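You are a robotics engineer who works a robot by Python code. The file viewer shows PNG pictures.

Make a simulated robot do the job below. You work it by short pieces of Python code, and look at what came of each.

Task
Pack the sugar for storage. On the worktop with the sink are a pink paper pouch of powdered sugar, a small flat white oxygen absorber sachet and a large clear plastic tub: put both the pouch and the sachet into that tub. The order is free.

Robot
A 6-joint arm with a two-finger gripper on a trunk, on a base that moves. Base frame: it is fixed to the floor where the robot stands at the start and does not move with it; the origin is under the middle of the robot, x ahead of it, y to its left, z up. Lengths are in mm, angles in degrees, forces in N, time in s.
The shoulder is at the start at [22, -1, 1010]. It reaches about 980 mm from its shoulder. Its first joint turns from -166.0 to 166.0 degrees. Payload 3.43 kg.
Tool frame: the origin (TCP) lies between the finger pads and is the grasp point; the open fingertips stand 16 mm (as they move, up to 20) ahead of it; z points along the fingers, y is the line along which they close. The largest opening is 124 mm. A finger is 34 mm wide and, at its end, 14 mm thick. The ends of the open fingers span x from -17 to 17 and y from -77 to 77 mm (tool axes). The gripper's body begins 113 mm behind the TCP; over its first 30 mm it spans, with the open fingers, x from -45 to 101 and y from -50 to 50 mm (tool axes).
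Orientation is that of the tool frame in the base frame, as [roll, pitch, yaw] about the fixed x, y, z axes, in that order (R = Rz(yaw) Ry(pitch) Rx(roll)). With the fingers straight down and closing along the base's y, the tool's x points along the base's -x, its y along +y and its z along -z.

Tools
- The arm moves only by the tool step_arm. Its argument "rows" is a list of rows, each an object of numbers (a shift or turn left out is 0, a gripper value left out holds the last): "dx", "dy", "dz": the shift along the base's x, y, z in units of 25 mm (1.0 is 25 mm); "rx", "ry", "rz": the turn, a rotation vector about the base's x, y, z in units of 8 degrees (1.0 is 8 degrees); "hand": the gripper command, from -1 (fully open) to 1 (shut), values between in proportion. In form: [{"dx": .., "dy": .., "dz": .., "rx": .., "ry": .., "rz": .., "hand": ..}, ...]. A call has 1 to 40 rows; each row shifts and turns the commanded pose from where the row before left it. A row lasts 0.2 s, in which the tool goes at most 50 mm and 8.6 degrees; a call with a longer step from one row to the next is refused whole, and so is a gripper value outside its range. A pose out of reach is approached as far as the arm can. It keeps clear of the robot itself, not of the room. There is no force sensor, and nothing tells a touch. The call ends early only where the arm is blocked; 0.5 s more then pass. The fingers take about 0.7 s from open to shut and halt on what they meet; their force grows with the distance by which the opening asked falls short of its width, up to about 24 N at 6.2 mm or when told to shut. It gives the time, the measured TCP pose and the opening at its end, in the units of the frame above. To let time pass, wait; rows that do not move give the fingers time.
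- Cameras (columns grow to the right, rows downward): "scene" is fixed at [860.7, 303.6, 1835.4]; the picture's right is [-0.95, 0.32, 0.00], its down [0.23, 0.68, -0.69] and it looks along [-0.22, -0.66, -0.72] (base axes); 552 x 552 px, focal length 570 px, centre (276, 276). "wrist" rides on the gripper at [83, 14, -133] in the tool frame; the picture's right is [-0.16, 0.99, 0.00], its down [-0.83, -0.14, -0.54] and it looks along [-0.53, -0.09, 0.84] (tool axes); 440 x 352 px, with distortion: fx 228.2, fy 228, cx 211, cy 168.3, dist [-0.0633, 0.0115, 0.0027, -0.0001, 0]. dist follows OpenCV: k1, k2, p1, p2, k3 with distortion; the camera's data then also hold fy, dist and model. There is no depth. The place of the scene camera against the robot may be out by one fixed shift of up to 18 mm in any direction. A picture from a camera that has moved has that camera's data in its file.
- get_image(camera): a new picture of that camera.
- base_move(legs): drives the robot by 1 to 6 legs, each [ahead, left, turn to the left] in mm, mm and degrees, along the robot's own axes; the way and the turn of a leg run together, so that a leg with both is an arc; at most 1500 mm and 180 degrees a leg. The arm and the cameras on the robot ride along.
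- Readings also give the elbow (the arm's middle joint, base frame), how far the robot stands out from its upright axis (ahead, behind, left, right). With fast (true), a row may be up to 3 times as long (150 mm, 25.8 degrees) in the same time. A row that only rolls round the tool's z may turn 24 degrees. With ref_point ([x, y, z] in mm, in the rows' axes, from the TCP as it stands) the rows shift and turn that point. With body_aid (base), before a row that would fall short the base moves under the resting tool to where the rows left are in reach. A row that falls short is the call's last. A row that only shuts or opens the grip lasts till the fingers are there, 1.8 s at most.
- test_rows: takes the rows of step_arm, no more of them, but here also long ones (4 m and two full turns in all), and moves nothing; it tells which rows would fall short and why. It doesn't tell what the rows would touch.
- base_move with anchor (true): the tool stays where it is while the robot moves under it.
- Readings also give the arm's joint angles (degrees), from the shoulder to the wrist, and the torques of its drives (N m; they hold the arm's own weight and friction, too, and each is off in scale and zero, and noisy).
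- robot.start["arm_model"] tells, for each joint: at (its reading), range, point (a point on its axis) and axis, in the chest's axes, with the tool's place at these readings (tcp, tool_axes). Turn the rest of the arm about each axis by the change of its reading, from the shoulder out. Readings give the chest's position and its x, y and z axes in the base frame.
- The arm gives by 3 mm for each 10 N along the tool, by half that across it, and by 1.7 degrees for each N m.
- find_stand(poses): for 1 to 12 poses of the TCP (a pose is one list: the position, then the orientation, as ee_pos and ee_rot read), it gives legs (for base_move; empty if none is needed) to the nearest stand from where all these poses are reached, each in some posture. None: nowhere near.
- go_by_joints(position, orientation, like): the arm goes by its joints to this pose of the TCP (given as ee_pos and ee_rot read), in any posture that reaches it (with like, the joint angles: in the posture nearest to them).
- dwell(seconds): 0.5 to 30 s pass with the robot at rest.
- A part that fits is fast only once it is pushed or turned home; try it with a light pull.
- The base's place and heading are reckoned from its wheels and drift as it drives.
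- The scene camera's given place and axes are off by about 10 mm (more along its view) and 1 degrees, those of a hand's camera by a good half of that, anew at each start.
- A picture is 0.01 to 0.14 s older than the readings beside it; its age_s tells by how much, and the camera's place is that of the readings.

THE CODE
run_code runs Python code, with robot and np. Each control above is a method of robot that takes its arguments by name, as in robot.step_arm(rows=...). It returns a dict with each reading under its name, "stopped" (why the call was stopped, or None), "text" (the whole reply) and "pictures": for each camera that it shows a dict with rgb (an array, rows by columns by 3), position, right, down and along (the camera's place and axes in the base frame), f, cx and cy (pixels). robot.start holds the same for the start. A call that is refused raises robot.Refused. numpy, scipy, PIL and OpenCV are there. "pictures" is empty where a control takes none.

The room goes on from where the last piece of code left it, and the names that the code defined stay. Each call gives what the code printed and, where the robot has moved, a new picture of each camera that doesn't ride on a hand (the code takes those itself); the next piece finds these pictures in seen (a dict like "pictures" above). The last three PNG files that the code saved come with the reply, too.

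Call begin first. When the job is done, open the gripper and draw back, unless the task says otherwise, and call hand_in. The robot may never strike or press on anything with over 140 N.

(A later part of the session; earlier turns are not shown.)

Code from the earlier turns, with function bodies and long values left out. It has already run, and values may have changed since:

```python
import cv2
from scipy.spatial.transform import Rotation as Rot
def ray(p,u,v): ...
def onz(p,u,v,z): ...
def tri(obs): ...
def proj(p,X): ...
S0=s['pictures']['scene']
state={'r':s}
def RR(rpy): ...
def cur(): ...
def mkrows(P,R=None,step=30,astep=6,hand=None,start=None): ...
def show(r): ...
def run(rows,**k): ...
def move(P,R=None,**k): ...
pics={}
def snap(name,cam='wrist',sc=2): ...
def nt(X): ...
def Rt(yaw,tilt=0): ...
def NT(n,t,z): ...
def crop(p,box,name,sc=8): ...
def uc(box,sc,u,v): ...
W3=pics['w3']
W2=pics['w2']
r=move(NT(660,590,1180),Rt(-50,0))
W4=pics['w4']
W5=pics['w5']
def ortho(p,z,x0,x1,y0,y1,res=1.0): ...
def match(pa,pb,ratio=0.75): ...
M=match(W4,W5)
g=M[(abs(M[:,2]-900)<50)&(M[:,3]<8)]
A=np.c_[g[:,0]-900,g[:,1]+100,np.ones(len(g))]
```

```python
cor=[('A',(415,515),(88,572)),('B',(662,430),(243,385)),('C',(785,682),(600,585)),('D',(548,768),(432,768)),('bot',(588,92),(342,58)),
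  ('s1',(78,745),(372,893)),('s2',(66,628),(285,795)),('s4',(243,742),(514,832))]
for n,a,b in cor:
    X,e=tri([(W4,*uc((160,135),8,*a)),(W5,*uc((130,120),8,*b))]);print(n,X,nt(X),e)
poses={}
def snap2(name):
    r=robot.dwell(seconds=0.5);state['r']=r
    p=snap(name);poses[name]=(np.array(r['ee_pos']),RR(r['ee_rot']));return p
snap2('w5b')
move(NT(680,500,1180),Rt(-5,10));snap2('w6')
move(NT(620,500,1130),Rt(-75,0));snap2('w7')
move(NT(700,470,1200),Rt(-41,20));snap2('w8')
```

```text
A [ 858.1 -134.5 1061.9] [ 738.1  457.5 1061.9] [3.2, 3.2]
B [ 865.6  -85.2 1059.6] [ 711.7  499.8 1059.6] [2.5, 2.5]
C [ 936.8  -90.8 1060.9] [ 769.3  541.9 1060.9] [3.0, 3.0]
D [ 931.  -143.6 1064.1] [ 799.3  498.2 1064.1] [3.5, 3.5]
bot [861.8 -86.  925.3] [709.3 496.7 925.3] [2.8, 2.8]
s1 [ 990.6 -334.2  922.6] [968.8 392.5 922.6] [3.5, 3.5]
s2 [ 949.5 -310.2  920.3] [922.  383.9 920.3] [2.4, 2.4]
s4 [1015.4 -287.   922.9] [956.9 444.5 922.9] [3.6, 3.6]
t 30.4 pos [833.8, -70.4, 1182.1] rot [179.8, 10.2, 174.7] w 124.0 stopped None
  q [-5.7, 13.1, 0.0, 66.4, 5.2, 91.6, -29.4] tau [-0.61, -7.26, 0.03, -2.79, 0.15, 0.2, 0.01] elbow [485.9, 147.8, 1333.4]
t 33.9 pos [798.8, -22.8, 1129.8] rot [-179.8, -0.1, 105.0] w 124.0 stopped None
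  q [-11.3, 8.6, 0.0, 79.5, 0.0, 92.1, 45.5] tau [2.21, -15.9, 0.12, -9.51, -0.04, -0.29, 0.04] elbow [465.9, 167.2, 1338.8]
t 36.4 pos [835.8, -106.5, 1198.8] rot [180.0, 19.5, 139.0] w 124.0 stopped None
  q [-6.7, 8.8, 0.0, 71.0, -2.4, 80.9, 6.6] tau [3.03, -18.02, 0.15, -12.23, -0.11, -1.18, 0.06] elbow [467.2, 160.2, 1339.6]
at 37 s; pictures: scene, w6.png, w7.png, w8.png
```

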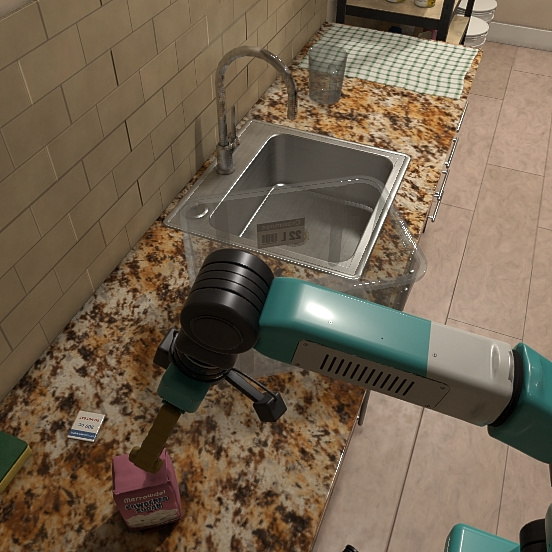

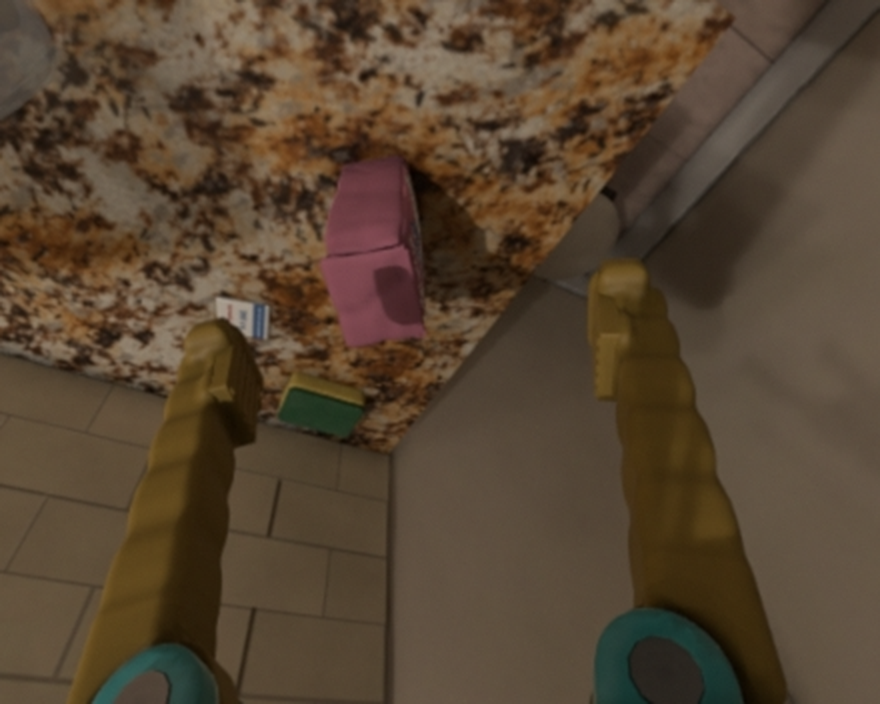

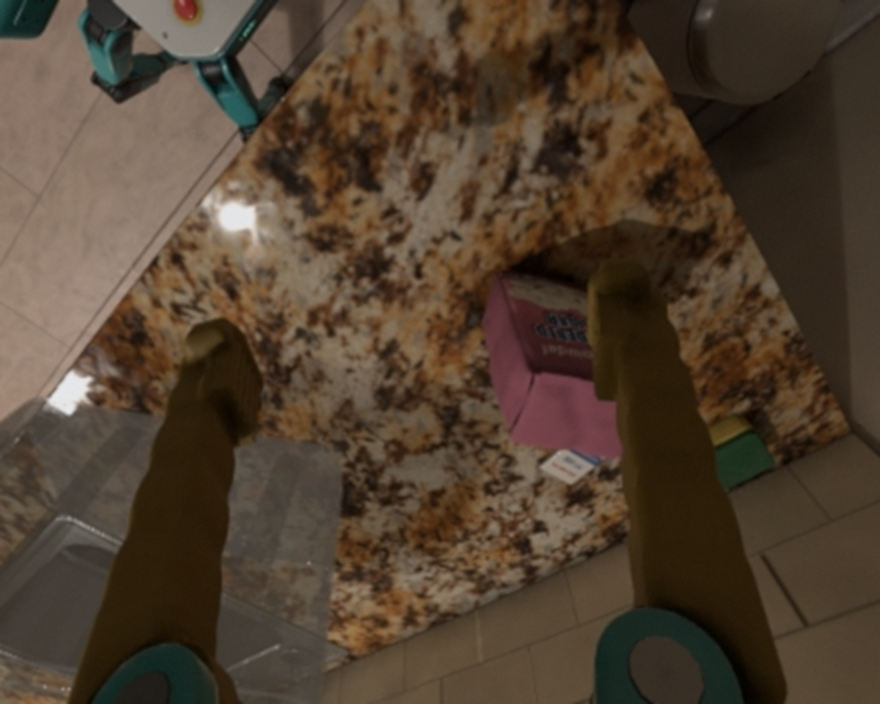

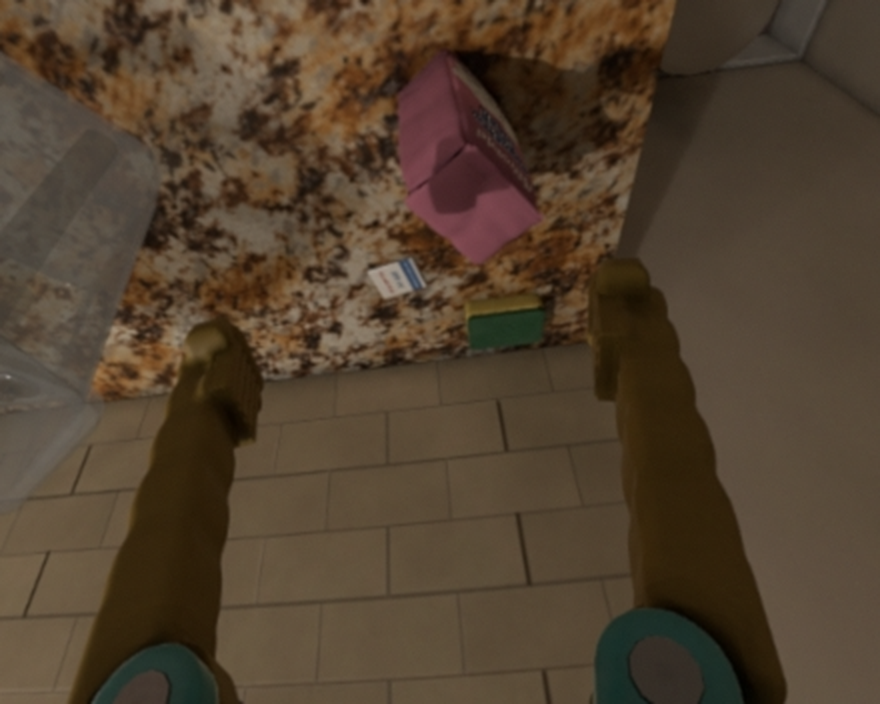

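```python
from scipy.optimize import least_squares
import itertools
def corr(p,x):
    Rc=np.array([p['right'],p['down'],p['along']]).T
    q=dict(p);q['position']=np.array(p['position'])+Rc@x[:3]
    Rn=Rc@Rot.from_rotvec(x[3:6],degrees=True).as_matrix()
    q['right'],q['down'],q['along']=Rn.T;return q
def onzN(p,uv,z):
    K=np.array([[p['f'],0,p['cx']],[0,p['fy'],p['cy']],[0,0,1]])
    xy=cv2.undistortPoints(uv.reshape(-1,1,2).astype(float),K,np.array(p['dist'])).reshape(-1,2)
    d=np.c_[xy,np.ones(len(xy))]@np.array([p['right'],p['down'],p['along']])
    o=np.array(p['position']);return o+d*((z-o[2])/d[:,2])[:,None]
def pairs(names):
    out={}
    for a,b in itertools.combinations(names,2):
        M=match(pics[a],pics[b])
        if len(M)<20: continue
        g=M[(abs(M[:,2]-915)<35)&(M[:,3]<10)]
        if len(g)<20: continue
        Pa=onzN(pics[a],g[:,4:6],915)[:,:2];Pb=onzN(pics[b],g[:,6:8],915)[:,:2]
        H,inl=cv2.findHomography(Pa,Pb,cv2.RANSAC,2.0);g=g[inl.ravel()>0]
        out[a,b]=g[np.random.permutation(len(g))[:80]]
    return out
def ba(names,PP):
    def res(x):
        c={n:corr(corr(pics[n],x[:6]),x[7+6*i:13+6*i]) for i,n in enumerate(names)}
        rr=[((onzN(c[a],g[:,4:6],x[6])-onzN(c[b],g[:,6:8],x[6]))[:,:2]).ravel()/1.0 for (a,b),g in PP.items()]
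        rr.append(x[:3]/5);rr.append(x[3:6]/0.6)
        rr.append((x[7:].reshape(-1,6)/np.array([1.2,1.2,1.2,.15,.15,.15])).ravel())
        return np.concatenate(rr)
    x0=np.zeros(7+6*len(names));x0[6]=915
    o=least_squares(res,x0,loss='soft_l1',f_scale=2)
    sd=np.sqrt(np.diag(np.linalg.inv(o.jac.T@o.jac)))
    with np.printoptions(precision=2):
        print('mount',o.x[:6],'z',o.x[6],'sd',sd[:7],'rms',np.sqrt(np.mean(o.fun**2)));print(o.x[7:].reshape(-1,6))
    return o.x
names=['w4','w5','w6','w7','w8'];PP=pairs(names);print({k:len(v) for k,v in PP.items()})
xb=ba(names,PP);mount=xb[:6]
C={n:corr(corr(pics[n],mount),xb[7+6*i:13+6*i]) for i,n in enumerate(names)}
for n,a,b in cor:
    X,e=tri([(C['w4'],*uc((160,135),8,*a)),(C['w5'],*uc((130,120),8,*b))]);print(n,X,nt(X),e)
```

```text
{('w4', 'w5'): 80, ('w4', 'w6'): 80, ('w4', 'w7'): 80, ('w4', 'w8'): 80, ('w5', 'w6'): 80, ('w5', 'w7'): 80, ('w5', 'w8'): 80, ('w6', 'w7'): 80, ('w6', 'w8'): 80, ('w7', 'w8'): 80}
mount [ 3.93  1.02 -2.32 -0.08 -0.08 -0.01] z 931.0931684927423 sd [1.69 2.96 2.99 0.11 0.24 0.29 6.38] rms 0.43035570530631495
[[ 0.12 -2.22  2.37 -0.15  0.21 -0.13]
 [-1.95  2.22 -0.18 -0.07 -0.07  0.11]
 [ 0.08  0.5  -0.36  0.23  0.06  0.02]
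 [ 0.17  0.92 -1.99  0.45 -0.56 -0.06]
 [ 1.63 -1.53  0.25 -0.37  0.11  0.06]]
A [ 858.4 -130.1 1068.6] [ 735.5  461.  1068.6] [0.3, 0.3]
B [ 865.9  -81.8 1065.8] [ 709.7  502.5 1065.8] [0.3, 0.3]
C [ 935.8  -87.  1067.8] [ 766.1  544.2 1067.8] [0.1, 0.1]
D [ 929.9 -138.6 1071.4] [ 795.2  501.2 1071.4] [0.6, 0.6]
bot [862.2 -82.7 934.1] [707.5 499.4 934.1] [0.1, 0.1]
s1 [ 986.9 -323.3  936. ] [958.8 398.4 936. ] [0.8, 0.8]
s2 [ 947.  -300.3  933.1] [913.6 389.9 933.1] [0.3, 0.3]
s4 [1011.2 -277.5  936. ] [947.4 449.  936. ] [0.8, 0.8]
at 37 s; pictures: none, as the robot has not moved
```

```python
Rg=Rt(-6,10);zg=Rg.apply([0,0,1]);G=np.array([898,-112,1008.])
move(G-zg*130,Rg);move(G-zg*85,Rg);p=snap2('w9')
print(proj(p,[G,[898,-112,1063]])*2)
```

```text
t 39.6 pos [878.5, -105.6, 1136.6] rot [179.9, 10.5, 173.6] w 124.0 stopped None
  q [-5.1, 22.4, 0.0, 60.7, 5.2, 87.9, -29.1] tau [0.75, -13.88, 0.19, -7.44, 0.25, -0.45, 0.0] elbow [530.0, 114.8, 1306.8]
t 41.2 pos [878.1, -114.0, 1092.4] rot [179.9, 10.0, 173.9] w 124.0 stopped None
  q [-4.8, 22.6, 0.0, 67.0, 5.0, 81.9, -30.3] tau [2.52, -15.96, 0.22, -8.53, -0.11, -0.5, 0.05] elbow [524.5, 114.5, 1305.1]
[[430.1 249. ]
 [436.  318.1]]
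at 42 s; pictures: scene, w9.png
```

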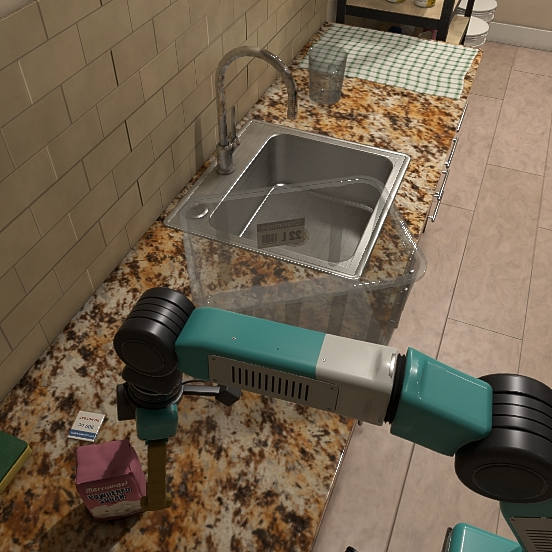

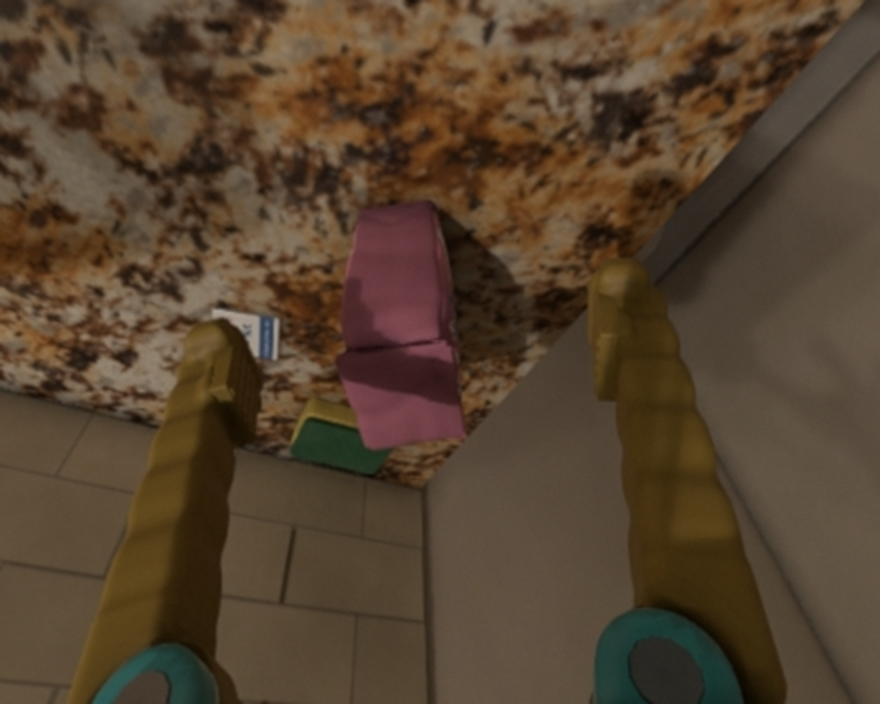

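```python
Sa=seen['scene'];W9=pics['w9']
for n,(u,v) in dict(A=(336,356),B=(455,340),C=(466,436),D=(366,449)).items(): print(n,onz(W9,u/2,v/2,1063))
print('bot',onz(W9,434/2,201/2,922),onz(W9,360/2,209/2,922),'sachet s4',onz(W9,278/2,360/2,922))
move([880,-60,1150],Rt(-30,10));p=snap2('w10')
crop(W9,(150,90,260,240),'c1',6)
```

```text
A [ 906.1 -160.  1063. ]
B [ 912.4 -107.2 1063. ]
C [ 982.9 -117.  1063. ]
D [ 977.5 -172.3 1063. ]
bot [ 913.9 -109.5  922. ] [ 905.2 -159.1  922. ] sachet s4 [1018.9 -278.8  922. ]
t 43.0 pos [881.3, -54.0, 1152.1] rot [-179.8, 10.6, 150.6] w 124.0 stopped None
  q [-13.0, 17.5, 0.0, 65.0, -0.6, 87.0, 1.8] tau [2.69, -9.09, 0.04, -4.23, -0.16, -0.09, 0.0] elbow [508.2, 144.2, 1322.0]
at 44 s; pictures: scene, w10.png, c1.png
```

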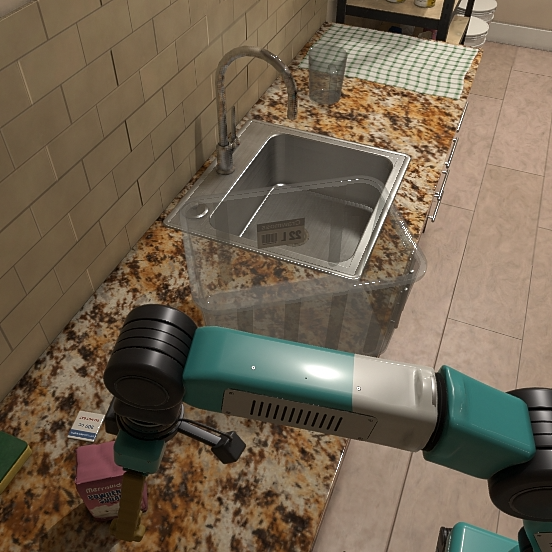

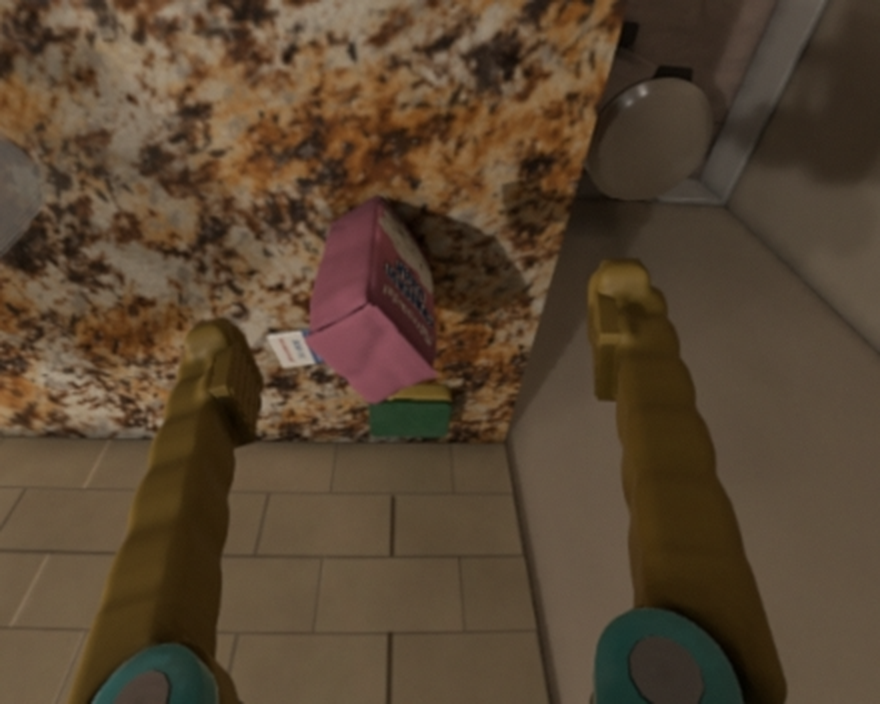

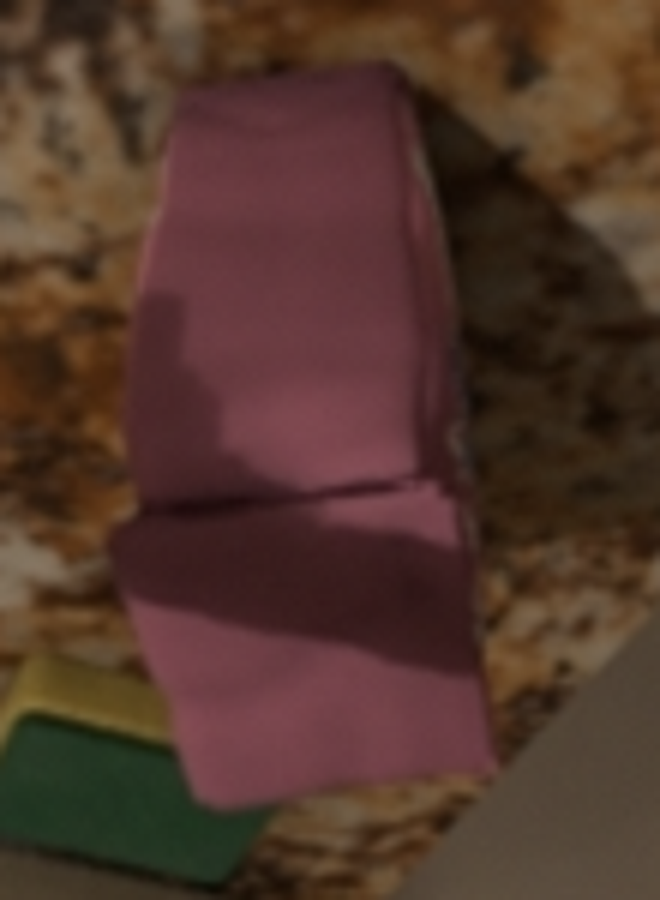

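```python
W10=pics['w10']
for n,a,b in [('A',(336,356),(306,339)),('B',(455,340),(372,305)),('C',(466,436),(437,376)),('D',(366,449),(373,403))]:
    print(n,tri([(W9,a[0]/2,a[1]/2),(W10,b[0]/2,b[1]/2)]),onz(W10,b[0]/2,b[1]/2,1063))
Rg=Rt(-9,10);zg=Rg.apply([0,0,1]);G=np.array([944,-138,1008.])
print(robot.test_rows(rows=mkrows(G,Rg))['text'])
move(G-zg*130,Rg);move(G-zg*90,Rg);p=snap2('w11')
print(proj(p,[G,[944,-138,1063]])*2)
```

```text
A (array([ 904.4, -159.5, 1067.2]), [1.7, 1.7]) [ 908.  -164.8 1063. ]
B (array([ 907. , -107.6, 1072.5]), [2.8, 2.8]) [ 914.9 -115.6 1063. ]
C (array([ 978.3, -117.7, 1069.3]), [2.9, 2.9]) [ 987.3 -124.6 1063. ]
D (array([ 976.3, -172.4, 1065.5]), [1.5, 1.5]) [ 980.  -176.5 1063. ]
every row is in reach
t 45.0 pos [914.2, -136.3, 1136.9] rot [180.0, 9.7, 171.1] w 124.0 stopped None
  q [-5.8, 35.0, 0.0, 41.3, 4.2, 95.0, -25.4] tau [-1.66, -6.3, 0.08, -3.87, 0.3, 0.17, 0.04] elbow [576.2, 77.4, 1265.0]
t 46.3 pos [935.3, -135.2, 1094.8] rot [179.6, 10.0, 171.0] w 124.0 stopped None
  q [-6.9, 38.5, 0.0, 42.3, 4.4, 90.2, -24.1] tau [1.08, -15.68, 0.15, -6.54, -0.11, -0.05, 0.0] elbow [583.8, 80.6, 1250.6]
[[409.4 211. ]
 [411.2 276.5]]
at 47 s; pictures: scene, w11.png
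```

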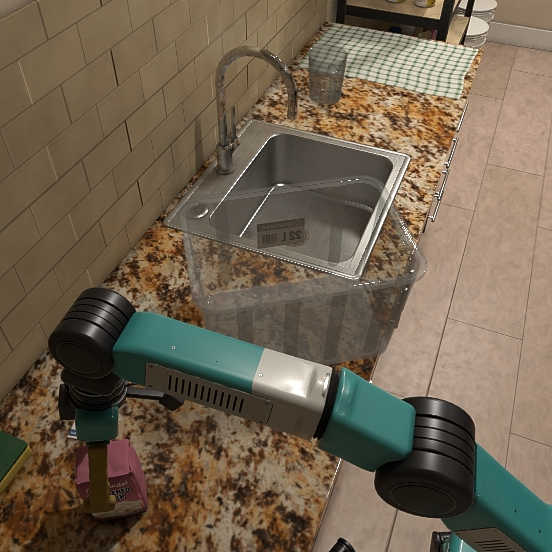

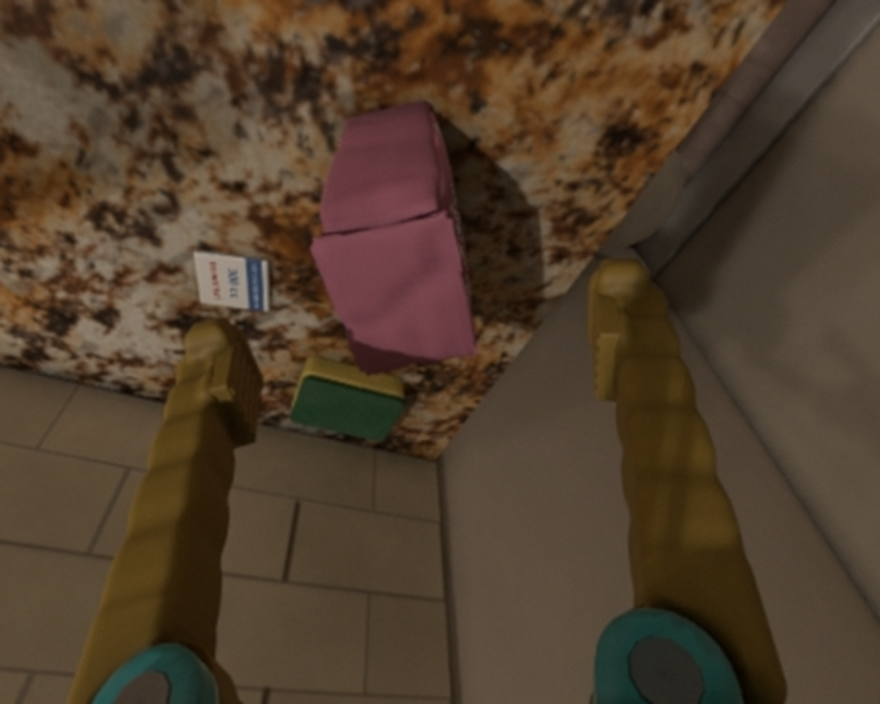

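```python
W11=pics['w11']
c=np.array([onz(W11,u/2,v/2,1066) for u,v in [(311,243),(447,211),(474,354),(364,374)]]);print(c,c.mean(0))
def settle():
    r=robot.dwell(seconds=0.5);state['r']=r;return r
show(state['r'])
G=np.array([946,-141,1010.])
move(G,Rg,step=20);p=snap2('w12');show(state['r'])
```

```text
[[ 915.7 -166.6 1066. ]
 [ 920.  -116.5 1066. ]
 [ 991.6 -124.7 1066. ]
 [ 986.5 -176.1 1066. ]] [ 953.5 -146.  1066. ]
t 46.8 pos [946.9, -135.1, 1094.6] rot [179.8, 10.3, 171.0] w 124.0 stopped None
  q [-6.8, 37.6, 0.0, 43.4, 4.7, 89.7, -24.7] tau [6.01, -22.74, 0.1, -6.24, -0.34, -0.18, 0.05] elbow [590.6, 77.4, 1251.1]
t 49.7 pos [932.4, -136.1, 1010.3] rot [-179.9, 9.6, 171.5] w 124.0 stopped None
  q [-6.4, 34.2, 0.0, 61.8, 4.3, 75.3, -26.5] tau [2.17, -11.09, 0.29, -5.48, -0.09, -0.63, 0.02] elbow [574.3, 87.6, 1271.8]
t 50.2 pos [926.0, -140.5, 1011.7] rot [-179.8, 9.8, 170.8] w 124.0 stopped None
  q [-6.4, 33.7, 0.0, 62.7, 4.2, 74.8, -25.9] tau [2.5, -10.61, 0.24, -6.49, 0.05, -0.95, 0.06] elbow [566.3, 84.8, 1273.6]
at 50 s; pictures: scene, w12.png
```

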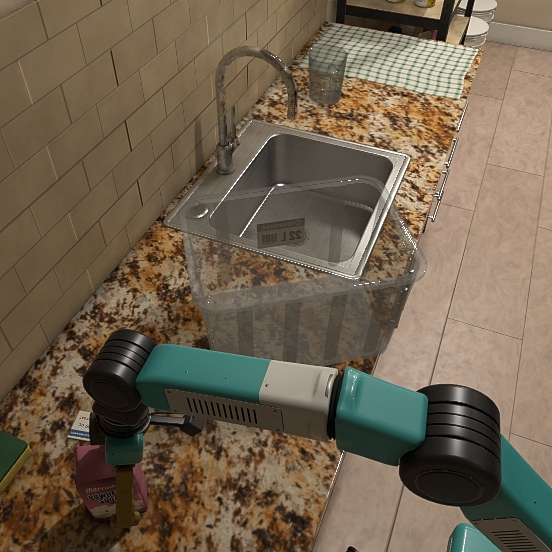

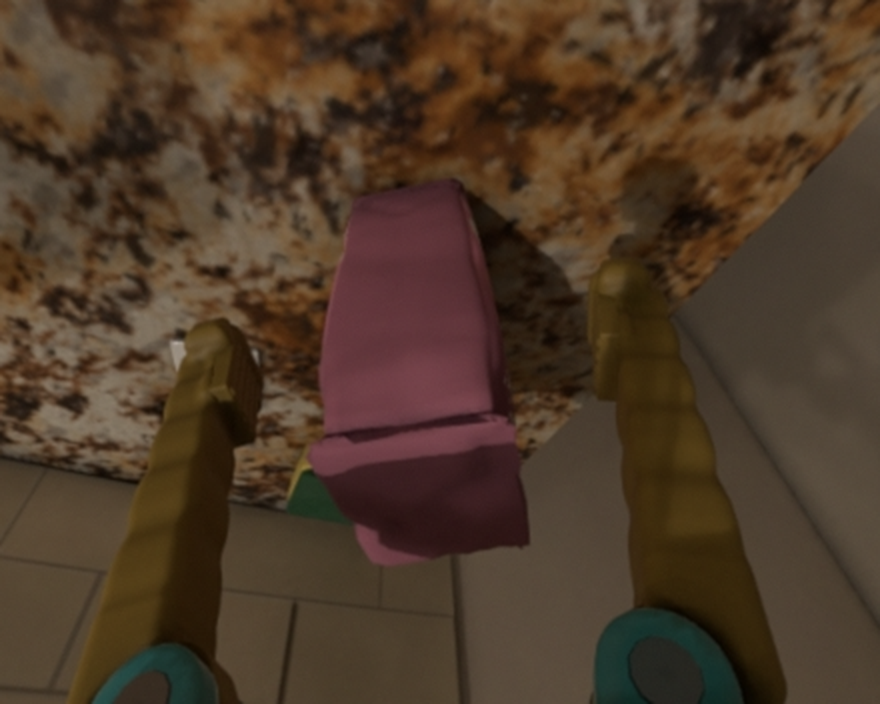

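```python
for i in range(12):
    r=settle();print(r['time_s'],r['ee_pos'],r['ee_rot'],r['chest position'],r['robot x, y, heading'],r['joint angles'][1],r['joint angles'][3])
W12=pics['w12']
c=np.array([onz(W12,u/2,v/2,1066) for u,v in [(308,450),(512,420),(528,545),(378,565)]]);print(c,c.mean(0))
```

```text
50.7 [935.7, -134.7, 1010.1] [-179.8, 9.8, 170.9] [379.5, 223.7, 1008.5] [378.0, 225.4, -40.8] 33.2 62.9
51.2 [937.2, -129.0, 1010.7] [-179.9, 9.3, 170.8] [379.5, 230.2, 1012.3] [379.4, 228.2, -40.8] 33.9 62.3
51.8 [919.9, -139.0, 1014.2] [-179.8, 9.7, 171.1] [359.5, 225.3, 1010.9] [363.9, 224.1, -40.6] 35.1 60.4
52.3 [940.7, -135.8, 1010.0] [-180.0, 9.6, 170.9] [379.6, 227.9, 1010.8] [380.6, 229.0, -40.9] 35.4 60.0
52.8 [933.9, -142.9, 1009.0] [-180.0, 9.9, 171.7] [375.2, 220.7, 1009.6] [374.3, 219.6, -40.6] 34.2 61.7
53.3 [933.0, -147.7, 1010.1] [-180.0, 9.7, 170.5] [379.4, 218.2, 1009.3] [375.2, 221.2, -41.1] 33.7 62.3
53.8 [932.5, -141.9, 1008.8] [180.0, 9.8, 170.3] [379.7, 222.7, 1008.4] [382.1, 223.8, -40.9] 33.6 62.7
54.3 [927.5, -141.2, 1010.7] [180.0, 9.8, 171.0] [374.7, 224.7, 1010.4] [375.8, 222.1, -41.1] 33.4 63.0
54.8 [933.1, -139.8, 1011.0] [180.0, 9.6, 170.8] [381.1, 222.8, 1011.6] [379.9, 222.4, -41.1] 33.4 63.2
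55.3 [929.5, -132.1, 1009.5] [179.9, 9.2, 170.8] [374.4, 229.8, 1012.4] [380.8, 230.7, -41.0] 34.5 61.7
55.8 [932.2, -138.0, 1012.1] [-179.8, 9.8, 171.0] [369.6, 222.0, 1008.8] [376.5, 218.0, -40.6] 35.1 60.4
56.3 [930.4, -135.9, 1009.5] [-179.9, 9.6, 170.4] [373.9, 222.6, 1010.9] [373.5, 222.1, -40.9] 33.4 63.2
[[ 905.9 -164.1 1066. ]
 [ 911.4 -116.2 1066. ]
 [ 979.7 -123.8 1066. ]
 [ 976.3 -175.2 1066. ]] [ 943.3 -144.8 1066. ]
at 56 s; pictures: scene
```

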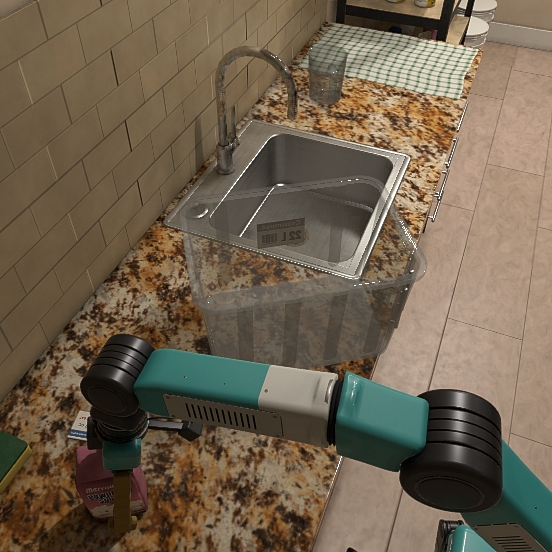

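```python
cmd={'p':np.array([932,-138.2,1010.5]),'R':Rt(-9.1,9.7)}
def go(P,R=None,step=30,astep=6,hand=None,**k):
    R=cmd['R'] if R is None else R
    rows=mkrows(P,R,step=step,astep=astep,hand=hand,start=(cmd['p'],cmd['R']))
    r=run(rows,**k)
    if r['stopped']: print('STOPPED',r['text']); cmd['p'],cmd['R']=cur()
    else: cmd['p'],cmd['R']=np.array(P,float),R
    return r
def resync(n=6):
    rs=[settle() for _ in range(n)]
    P=np.mean([r['ee_pos'] for r in rs],0);R=Rot.concatenate([RR(r['ee_rot']) for r in rs]).mean()
    print('mean',P,R.as_euler('xyz',degrees=True),'cmd',cmd['p'],cmd['R'].as_euler('xyz',degrees=True));return P,R
go([946,-142,1008],Rg,step=10)
run([{'hand':0.0},{'hand':1.0},{'hand':1.0},{'hand':1.0}])
snap2('w13');show(state['r'])
```

```text
t 57.3 pos [944.8, -143.3, 1009.2] rot [-179.8, 9.7, 171.3] w 124.0 stopped None
  q [-6.4, 36.5, 0.0, 58.4, 4.2, 76.2, -26.2] tau [0.47, -13.05, 0.2, -5.98, 0.06, -0.21, -0.01] elbow [585.7, 78.5, 1259.4]
t 61.3 pos [948.0, -139.2, 1005.8] rot [180.0, 9.8, 171.3] w 58.0 stopped None
  q [-6.6, 36.7, 0.0, 58.7, 4.3, 75.8, -26.1] tau [2.57, -15.18, 0.13, -8.61, 0.02, -2.94, 0.05] elbow [586.2, 80.9, 1261.5]
t 61.9 pos [947.2, -144.9, 1004.2] rot [-180.0, 9.7, 171.1] w 58.0 stopped None
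  q [-6.7, 36.8, 0.0, 58.5, 4.1, 75.9, -25.9] tau [-1.86, -15.07, 0.34, -8.0, 0.47, -2.82, -0.03] elbow [587.9, 77.0, 1257.8]
at 62 s; pictures: scene, w13.png
```

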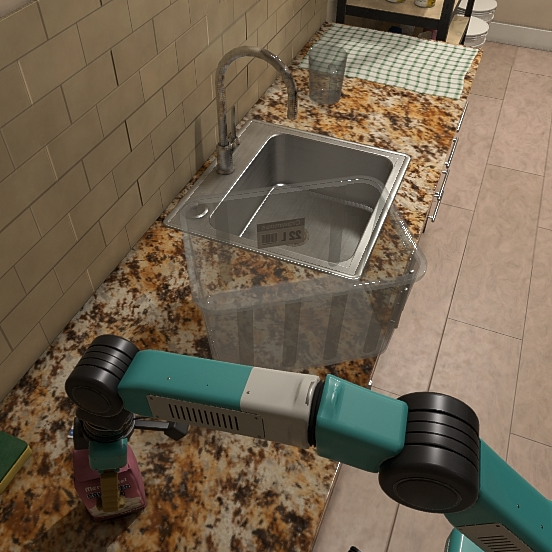

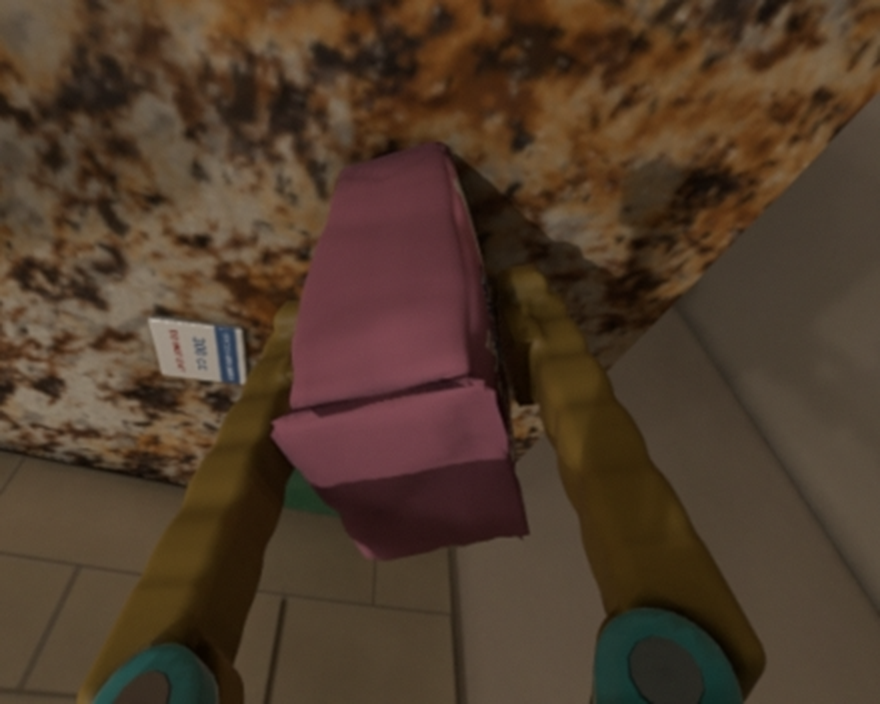

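```python
go([940,-138,1090],step=15);snap2('w14');show(state['r'])
R2=Rt(-20,18)
print(robot.test_rows(rows=mkrows(NT(640,440,1290),R2,start=(cmd['p'],cmd['R'])))['text'])
```

```text
t 63.5 pos [935.0, -137.3, 1089.9] rot [-179.9, 9.2, 171.0] w 58.0 stopped None
  q [-6.5, 38.0, 0.0, 44.0, 4.0, 89.8, -25.1] tau [-2.73, -18.02, 0.1, -10.68, 0.28, -4.44, 0.07] elbow [587.6, 78.0, 1251.2]
t 64.1 pos [938.3, -139.9, 1090.3] rot [-180.0, 9.9, 171.0] w 58.0 stopped None
  q [-6.7, 37.5, 0.0, 44.5, 4.1, 89.0, -24.9] tau [2.81, -22.42, 0.13, -9.01, 0.04, 0.49, 0.01] elbow [590.3, 76.9, 1258.4]
every row is in reach
at 64 s; pictures: scene, w14.png
```

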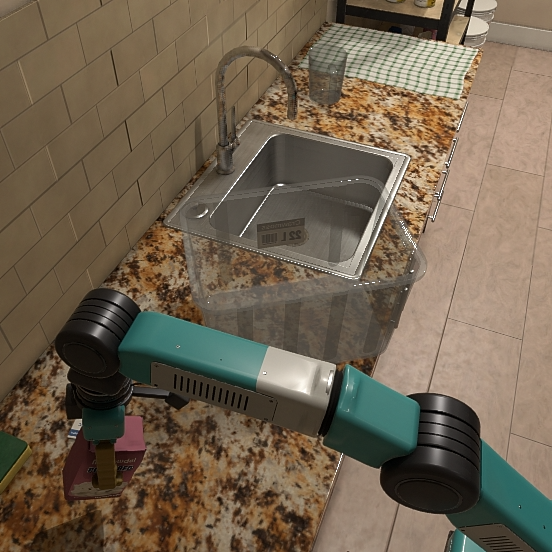

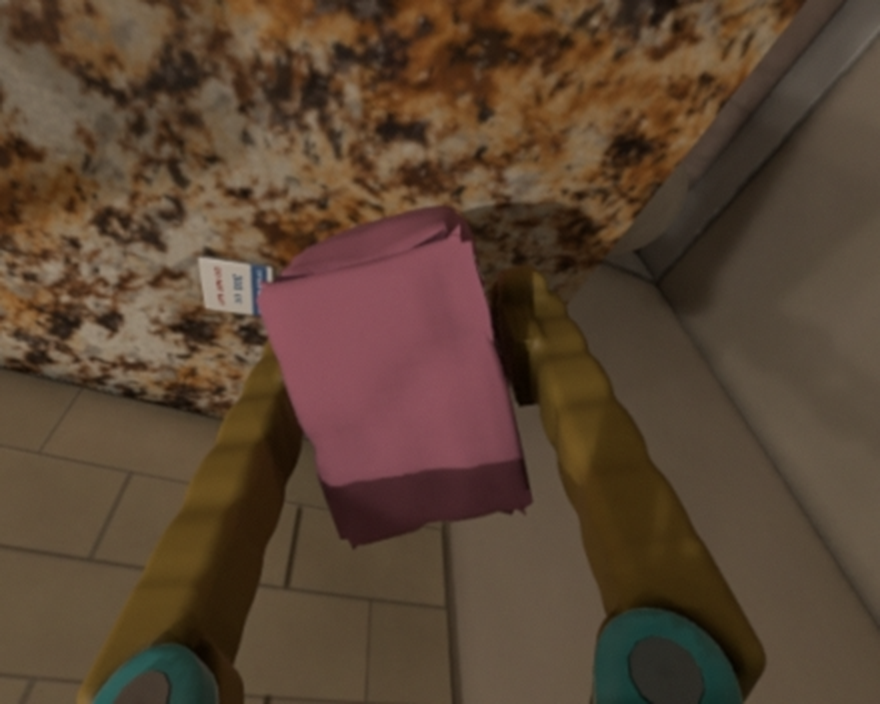

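```python
top0=np.array([[-36,-25.5,0],[-34,25,0],[36,26,0],[36,-26,0.]])
def pouchpose(p,uv,tcp):
    uv=np.array(uv)/2-0.25
    def f(x):
        X=Rot.from_euler('ZYX',x[3:],degrees=True).apply(top0)+x[:3]
        return np.r_[(proj(p,X)-uv).ravel(),x[5]/3]
    o=least_squares(f,np.r_[tcp+[0,0,55],-9,0,0]);return o.x[:3]-tcp,o.x[3:],np.abs(o.fun).max()
print(pouchpose(pics['w13'],[(273,424),(490,384),(528,536),(368,560)],poses['w13'][0]))
print(pouchpose(pics['w14'],[(262,285),(468,228),(531,508),(350,547)],poses['w14'][0]))
robot.dwell(seconds=2);snap2('w15');snap('s15','scene');crop(pics['s15'],(30,370,190,540),'c1',6)
```

```text
(array([ 7.4, -4.5, 55.1]), array([-4.2, -3.1, -1.5]), np.float64(0.839262663499909))
(array([-19.5,   1. ,  43.8]), array([ -1.3, -32.3,  -2.6]), np.float64(3.782869673294101))
at 67 s; pictures: scene, w15.png, s15.png, c1.png
```

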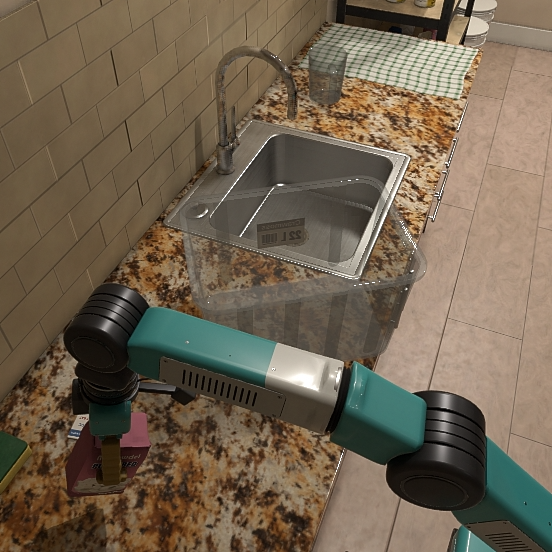

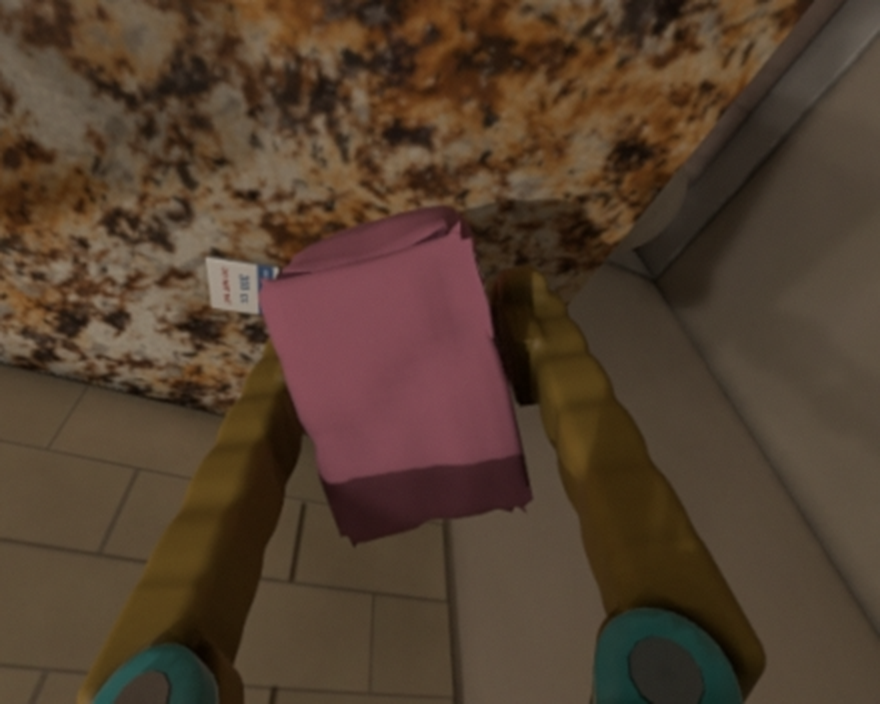

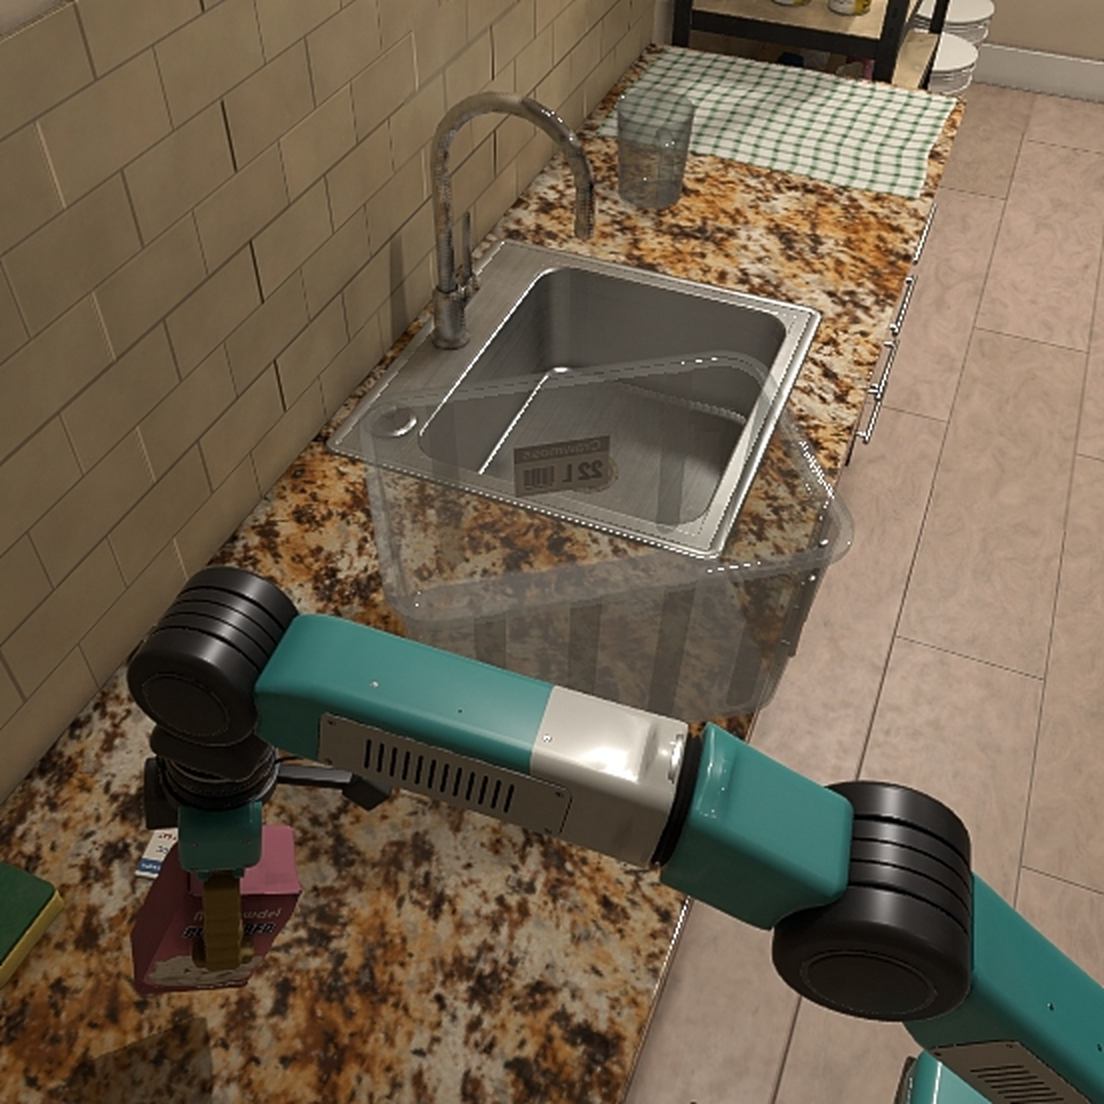

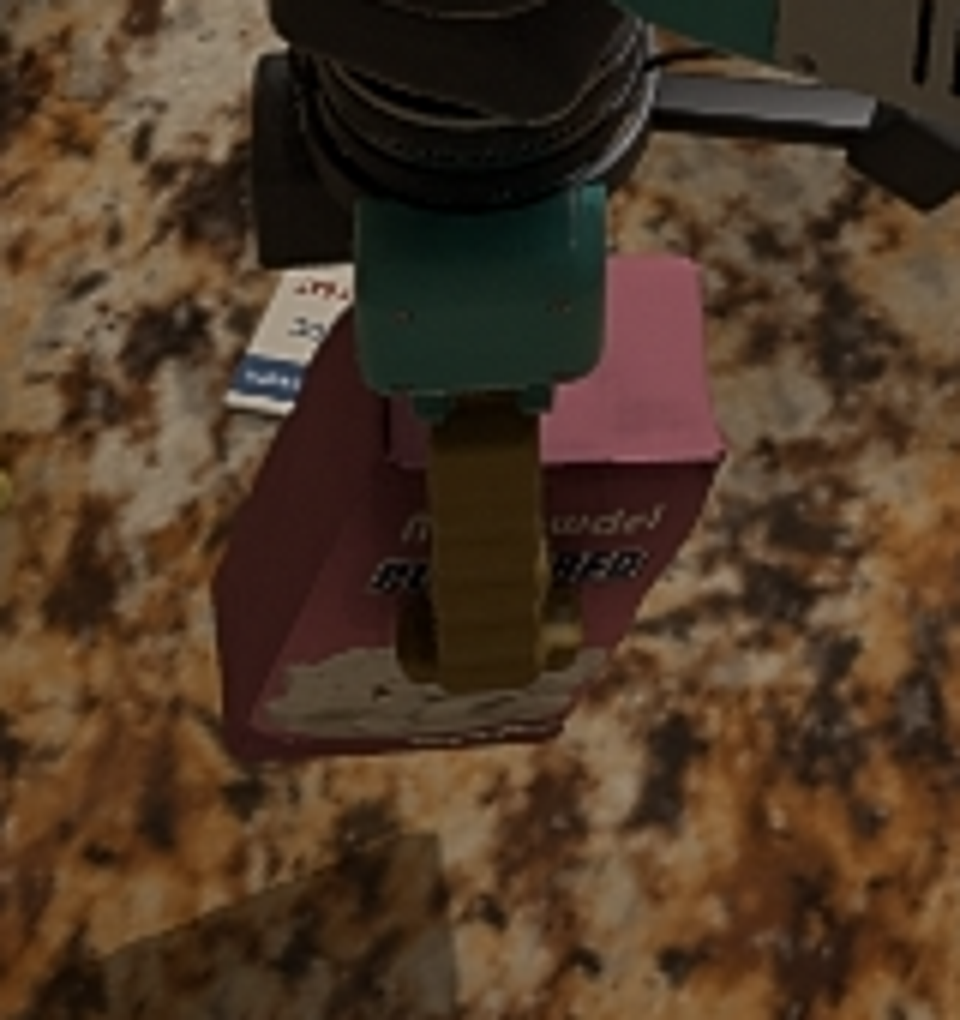

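```python
P=NT(660,500,1070);Rn=Rt(-20,-15)
print(robot.test_rows(rows=mkrows(P,Rn,start=(cmd['p'],cmd['R'])))['text'])
go(P,Rn,step=15,astep=3);snap2('w16');show(state['r'])
```

```text
every row is in reach
t 69.1 pos [826.6, -52.0, 1068.6] rot [179.8, -15.3, 160.1] w 58.0 stopped None
  q [-11.0, 27.8, 0.0, 63.7, -2.4, 103.6, -10.0] tau [1.56, -15.86, -0.03, -8.23, -0.23, 0.51, 0.07] elbow [558.7, 113.8, 1292.7]
t 69.6 pos [827.6, -53.3, 1070.8] rot [180.0, -15.0, 159.7] w 58.0 stopped None
  q [-11.2, 28.2, 0.0, 62.8, -2.5, 103.8, -9.8] tau [-2.65, -12.48, 0.04, -5.99, 0.5, 1.25, 0.0] elbow [563.8, 114.3, 1291.6]
at 70 s; pictures: scene, w16.png
```

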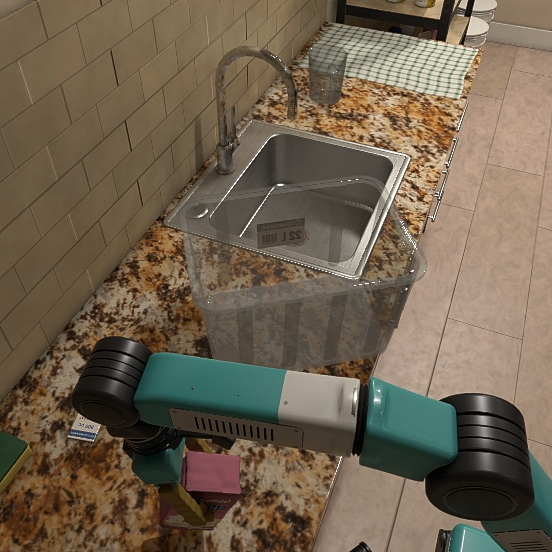

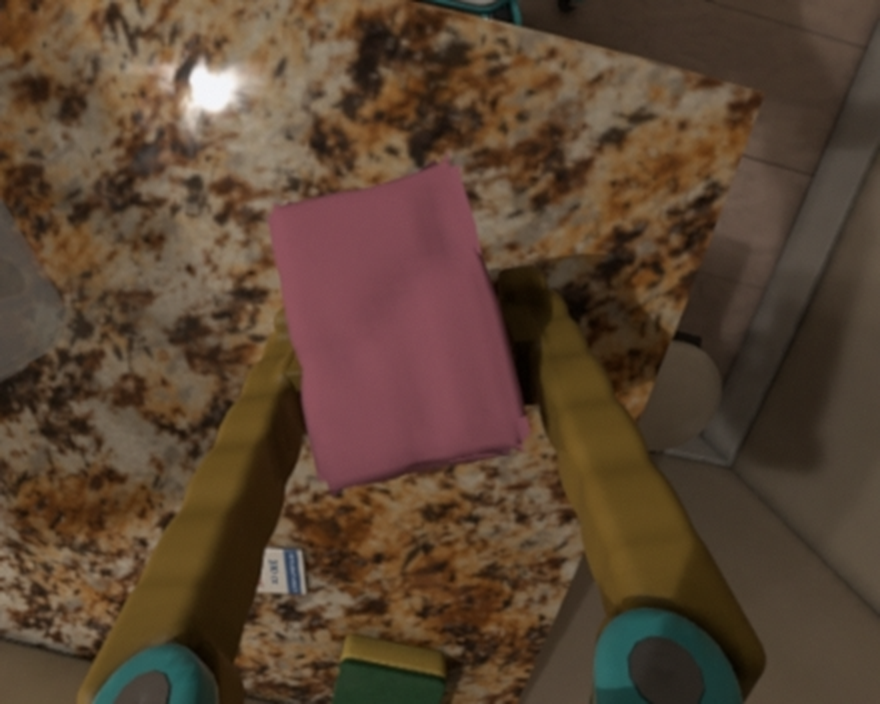

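```python
def pouchpose(p,uv,tcp,yaw=-9):
    uv=np.array(uv)/2-0.25
    def f(x):
        X=Rot.from_euler('ZYX',x[3:],degrees=True).apply(top0)+x[:3]
        return np.r_[(proj(p,X)-uv).ravel(),x[5]/1]
    o=least_squares(f,np.r_[tcp+[-15,0,50],yaw,-20,0]);return o.x[:3]-tcp,o.x[3:],np.abs(o.fun).max()
print(pouchpose(pics['w16'],[(270,210),(452,160),(526,442),(333,491)],poses['w16'][0],-20))
snap('s16','scene');crop(pics['s16'],(110,400,270,552),'c1',6)
```

```text
(array([-17.3,   2.2,  42.5]), array([-13.5, -18.5,   0.8]), np.float64(2.914945854039928))
at 70 s; pictures: s16.png, c1.png
```

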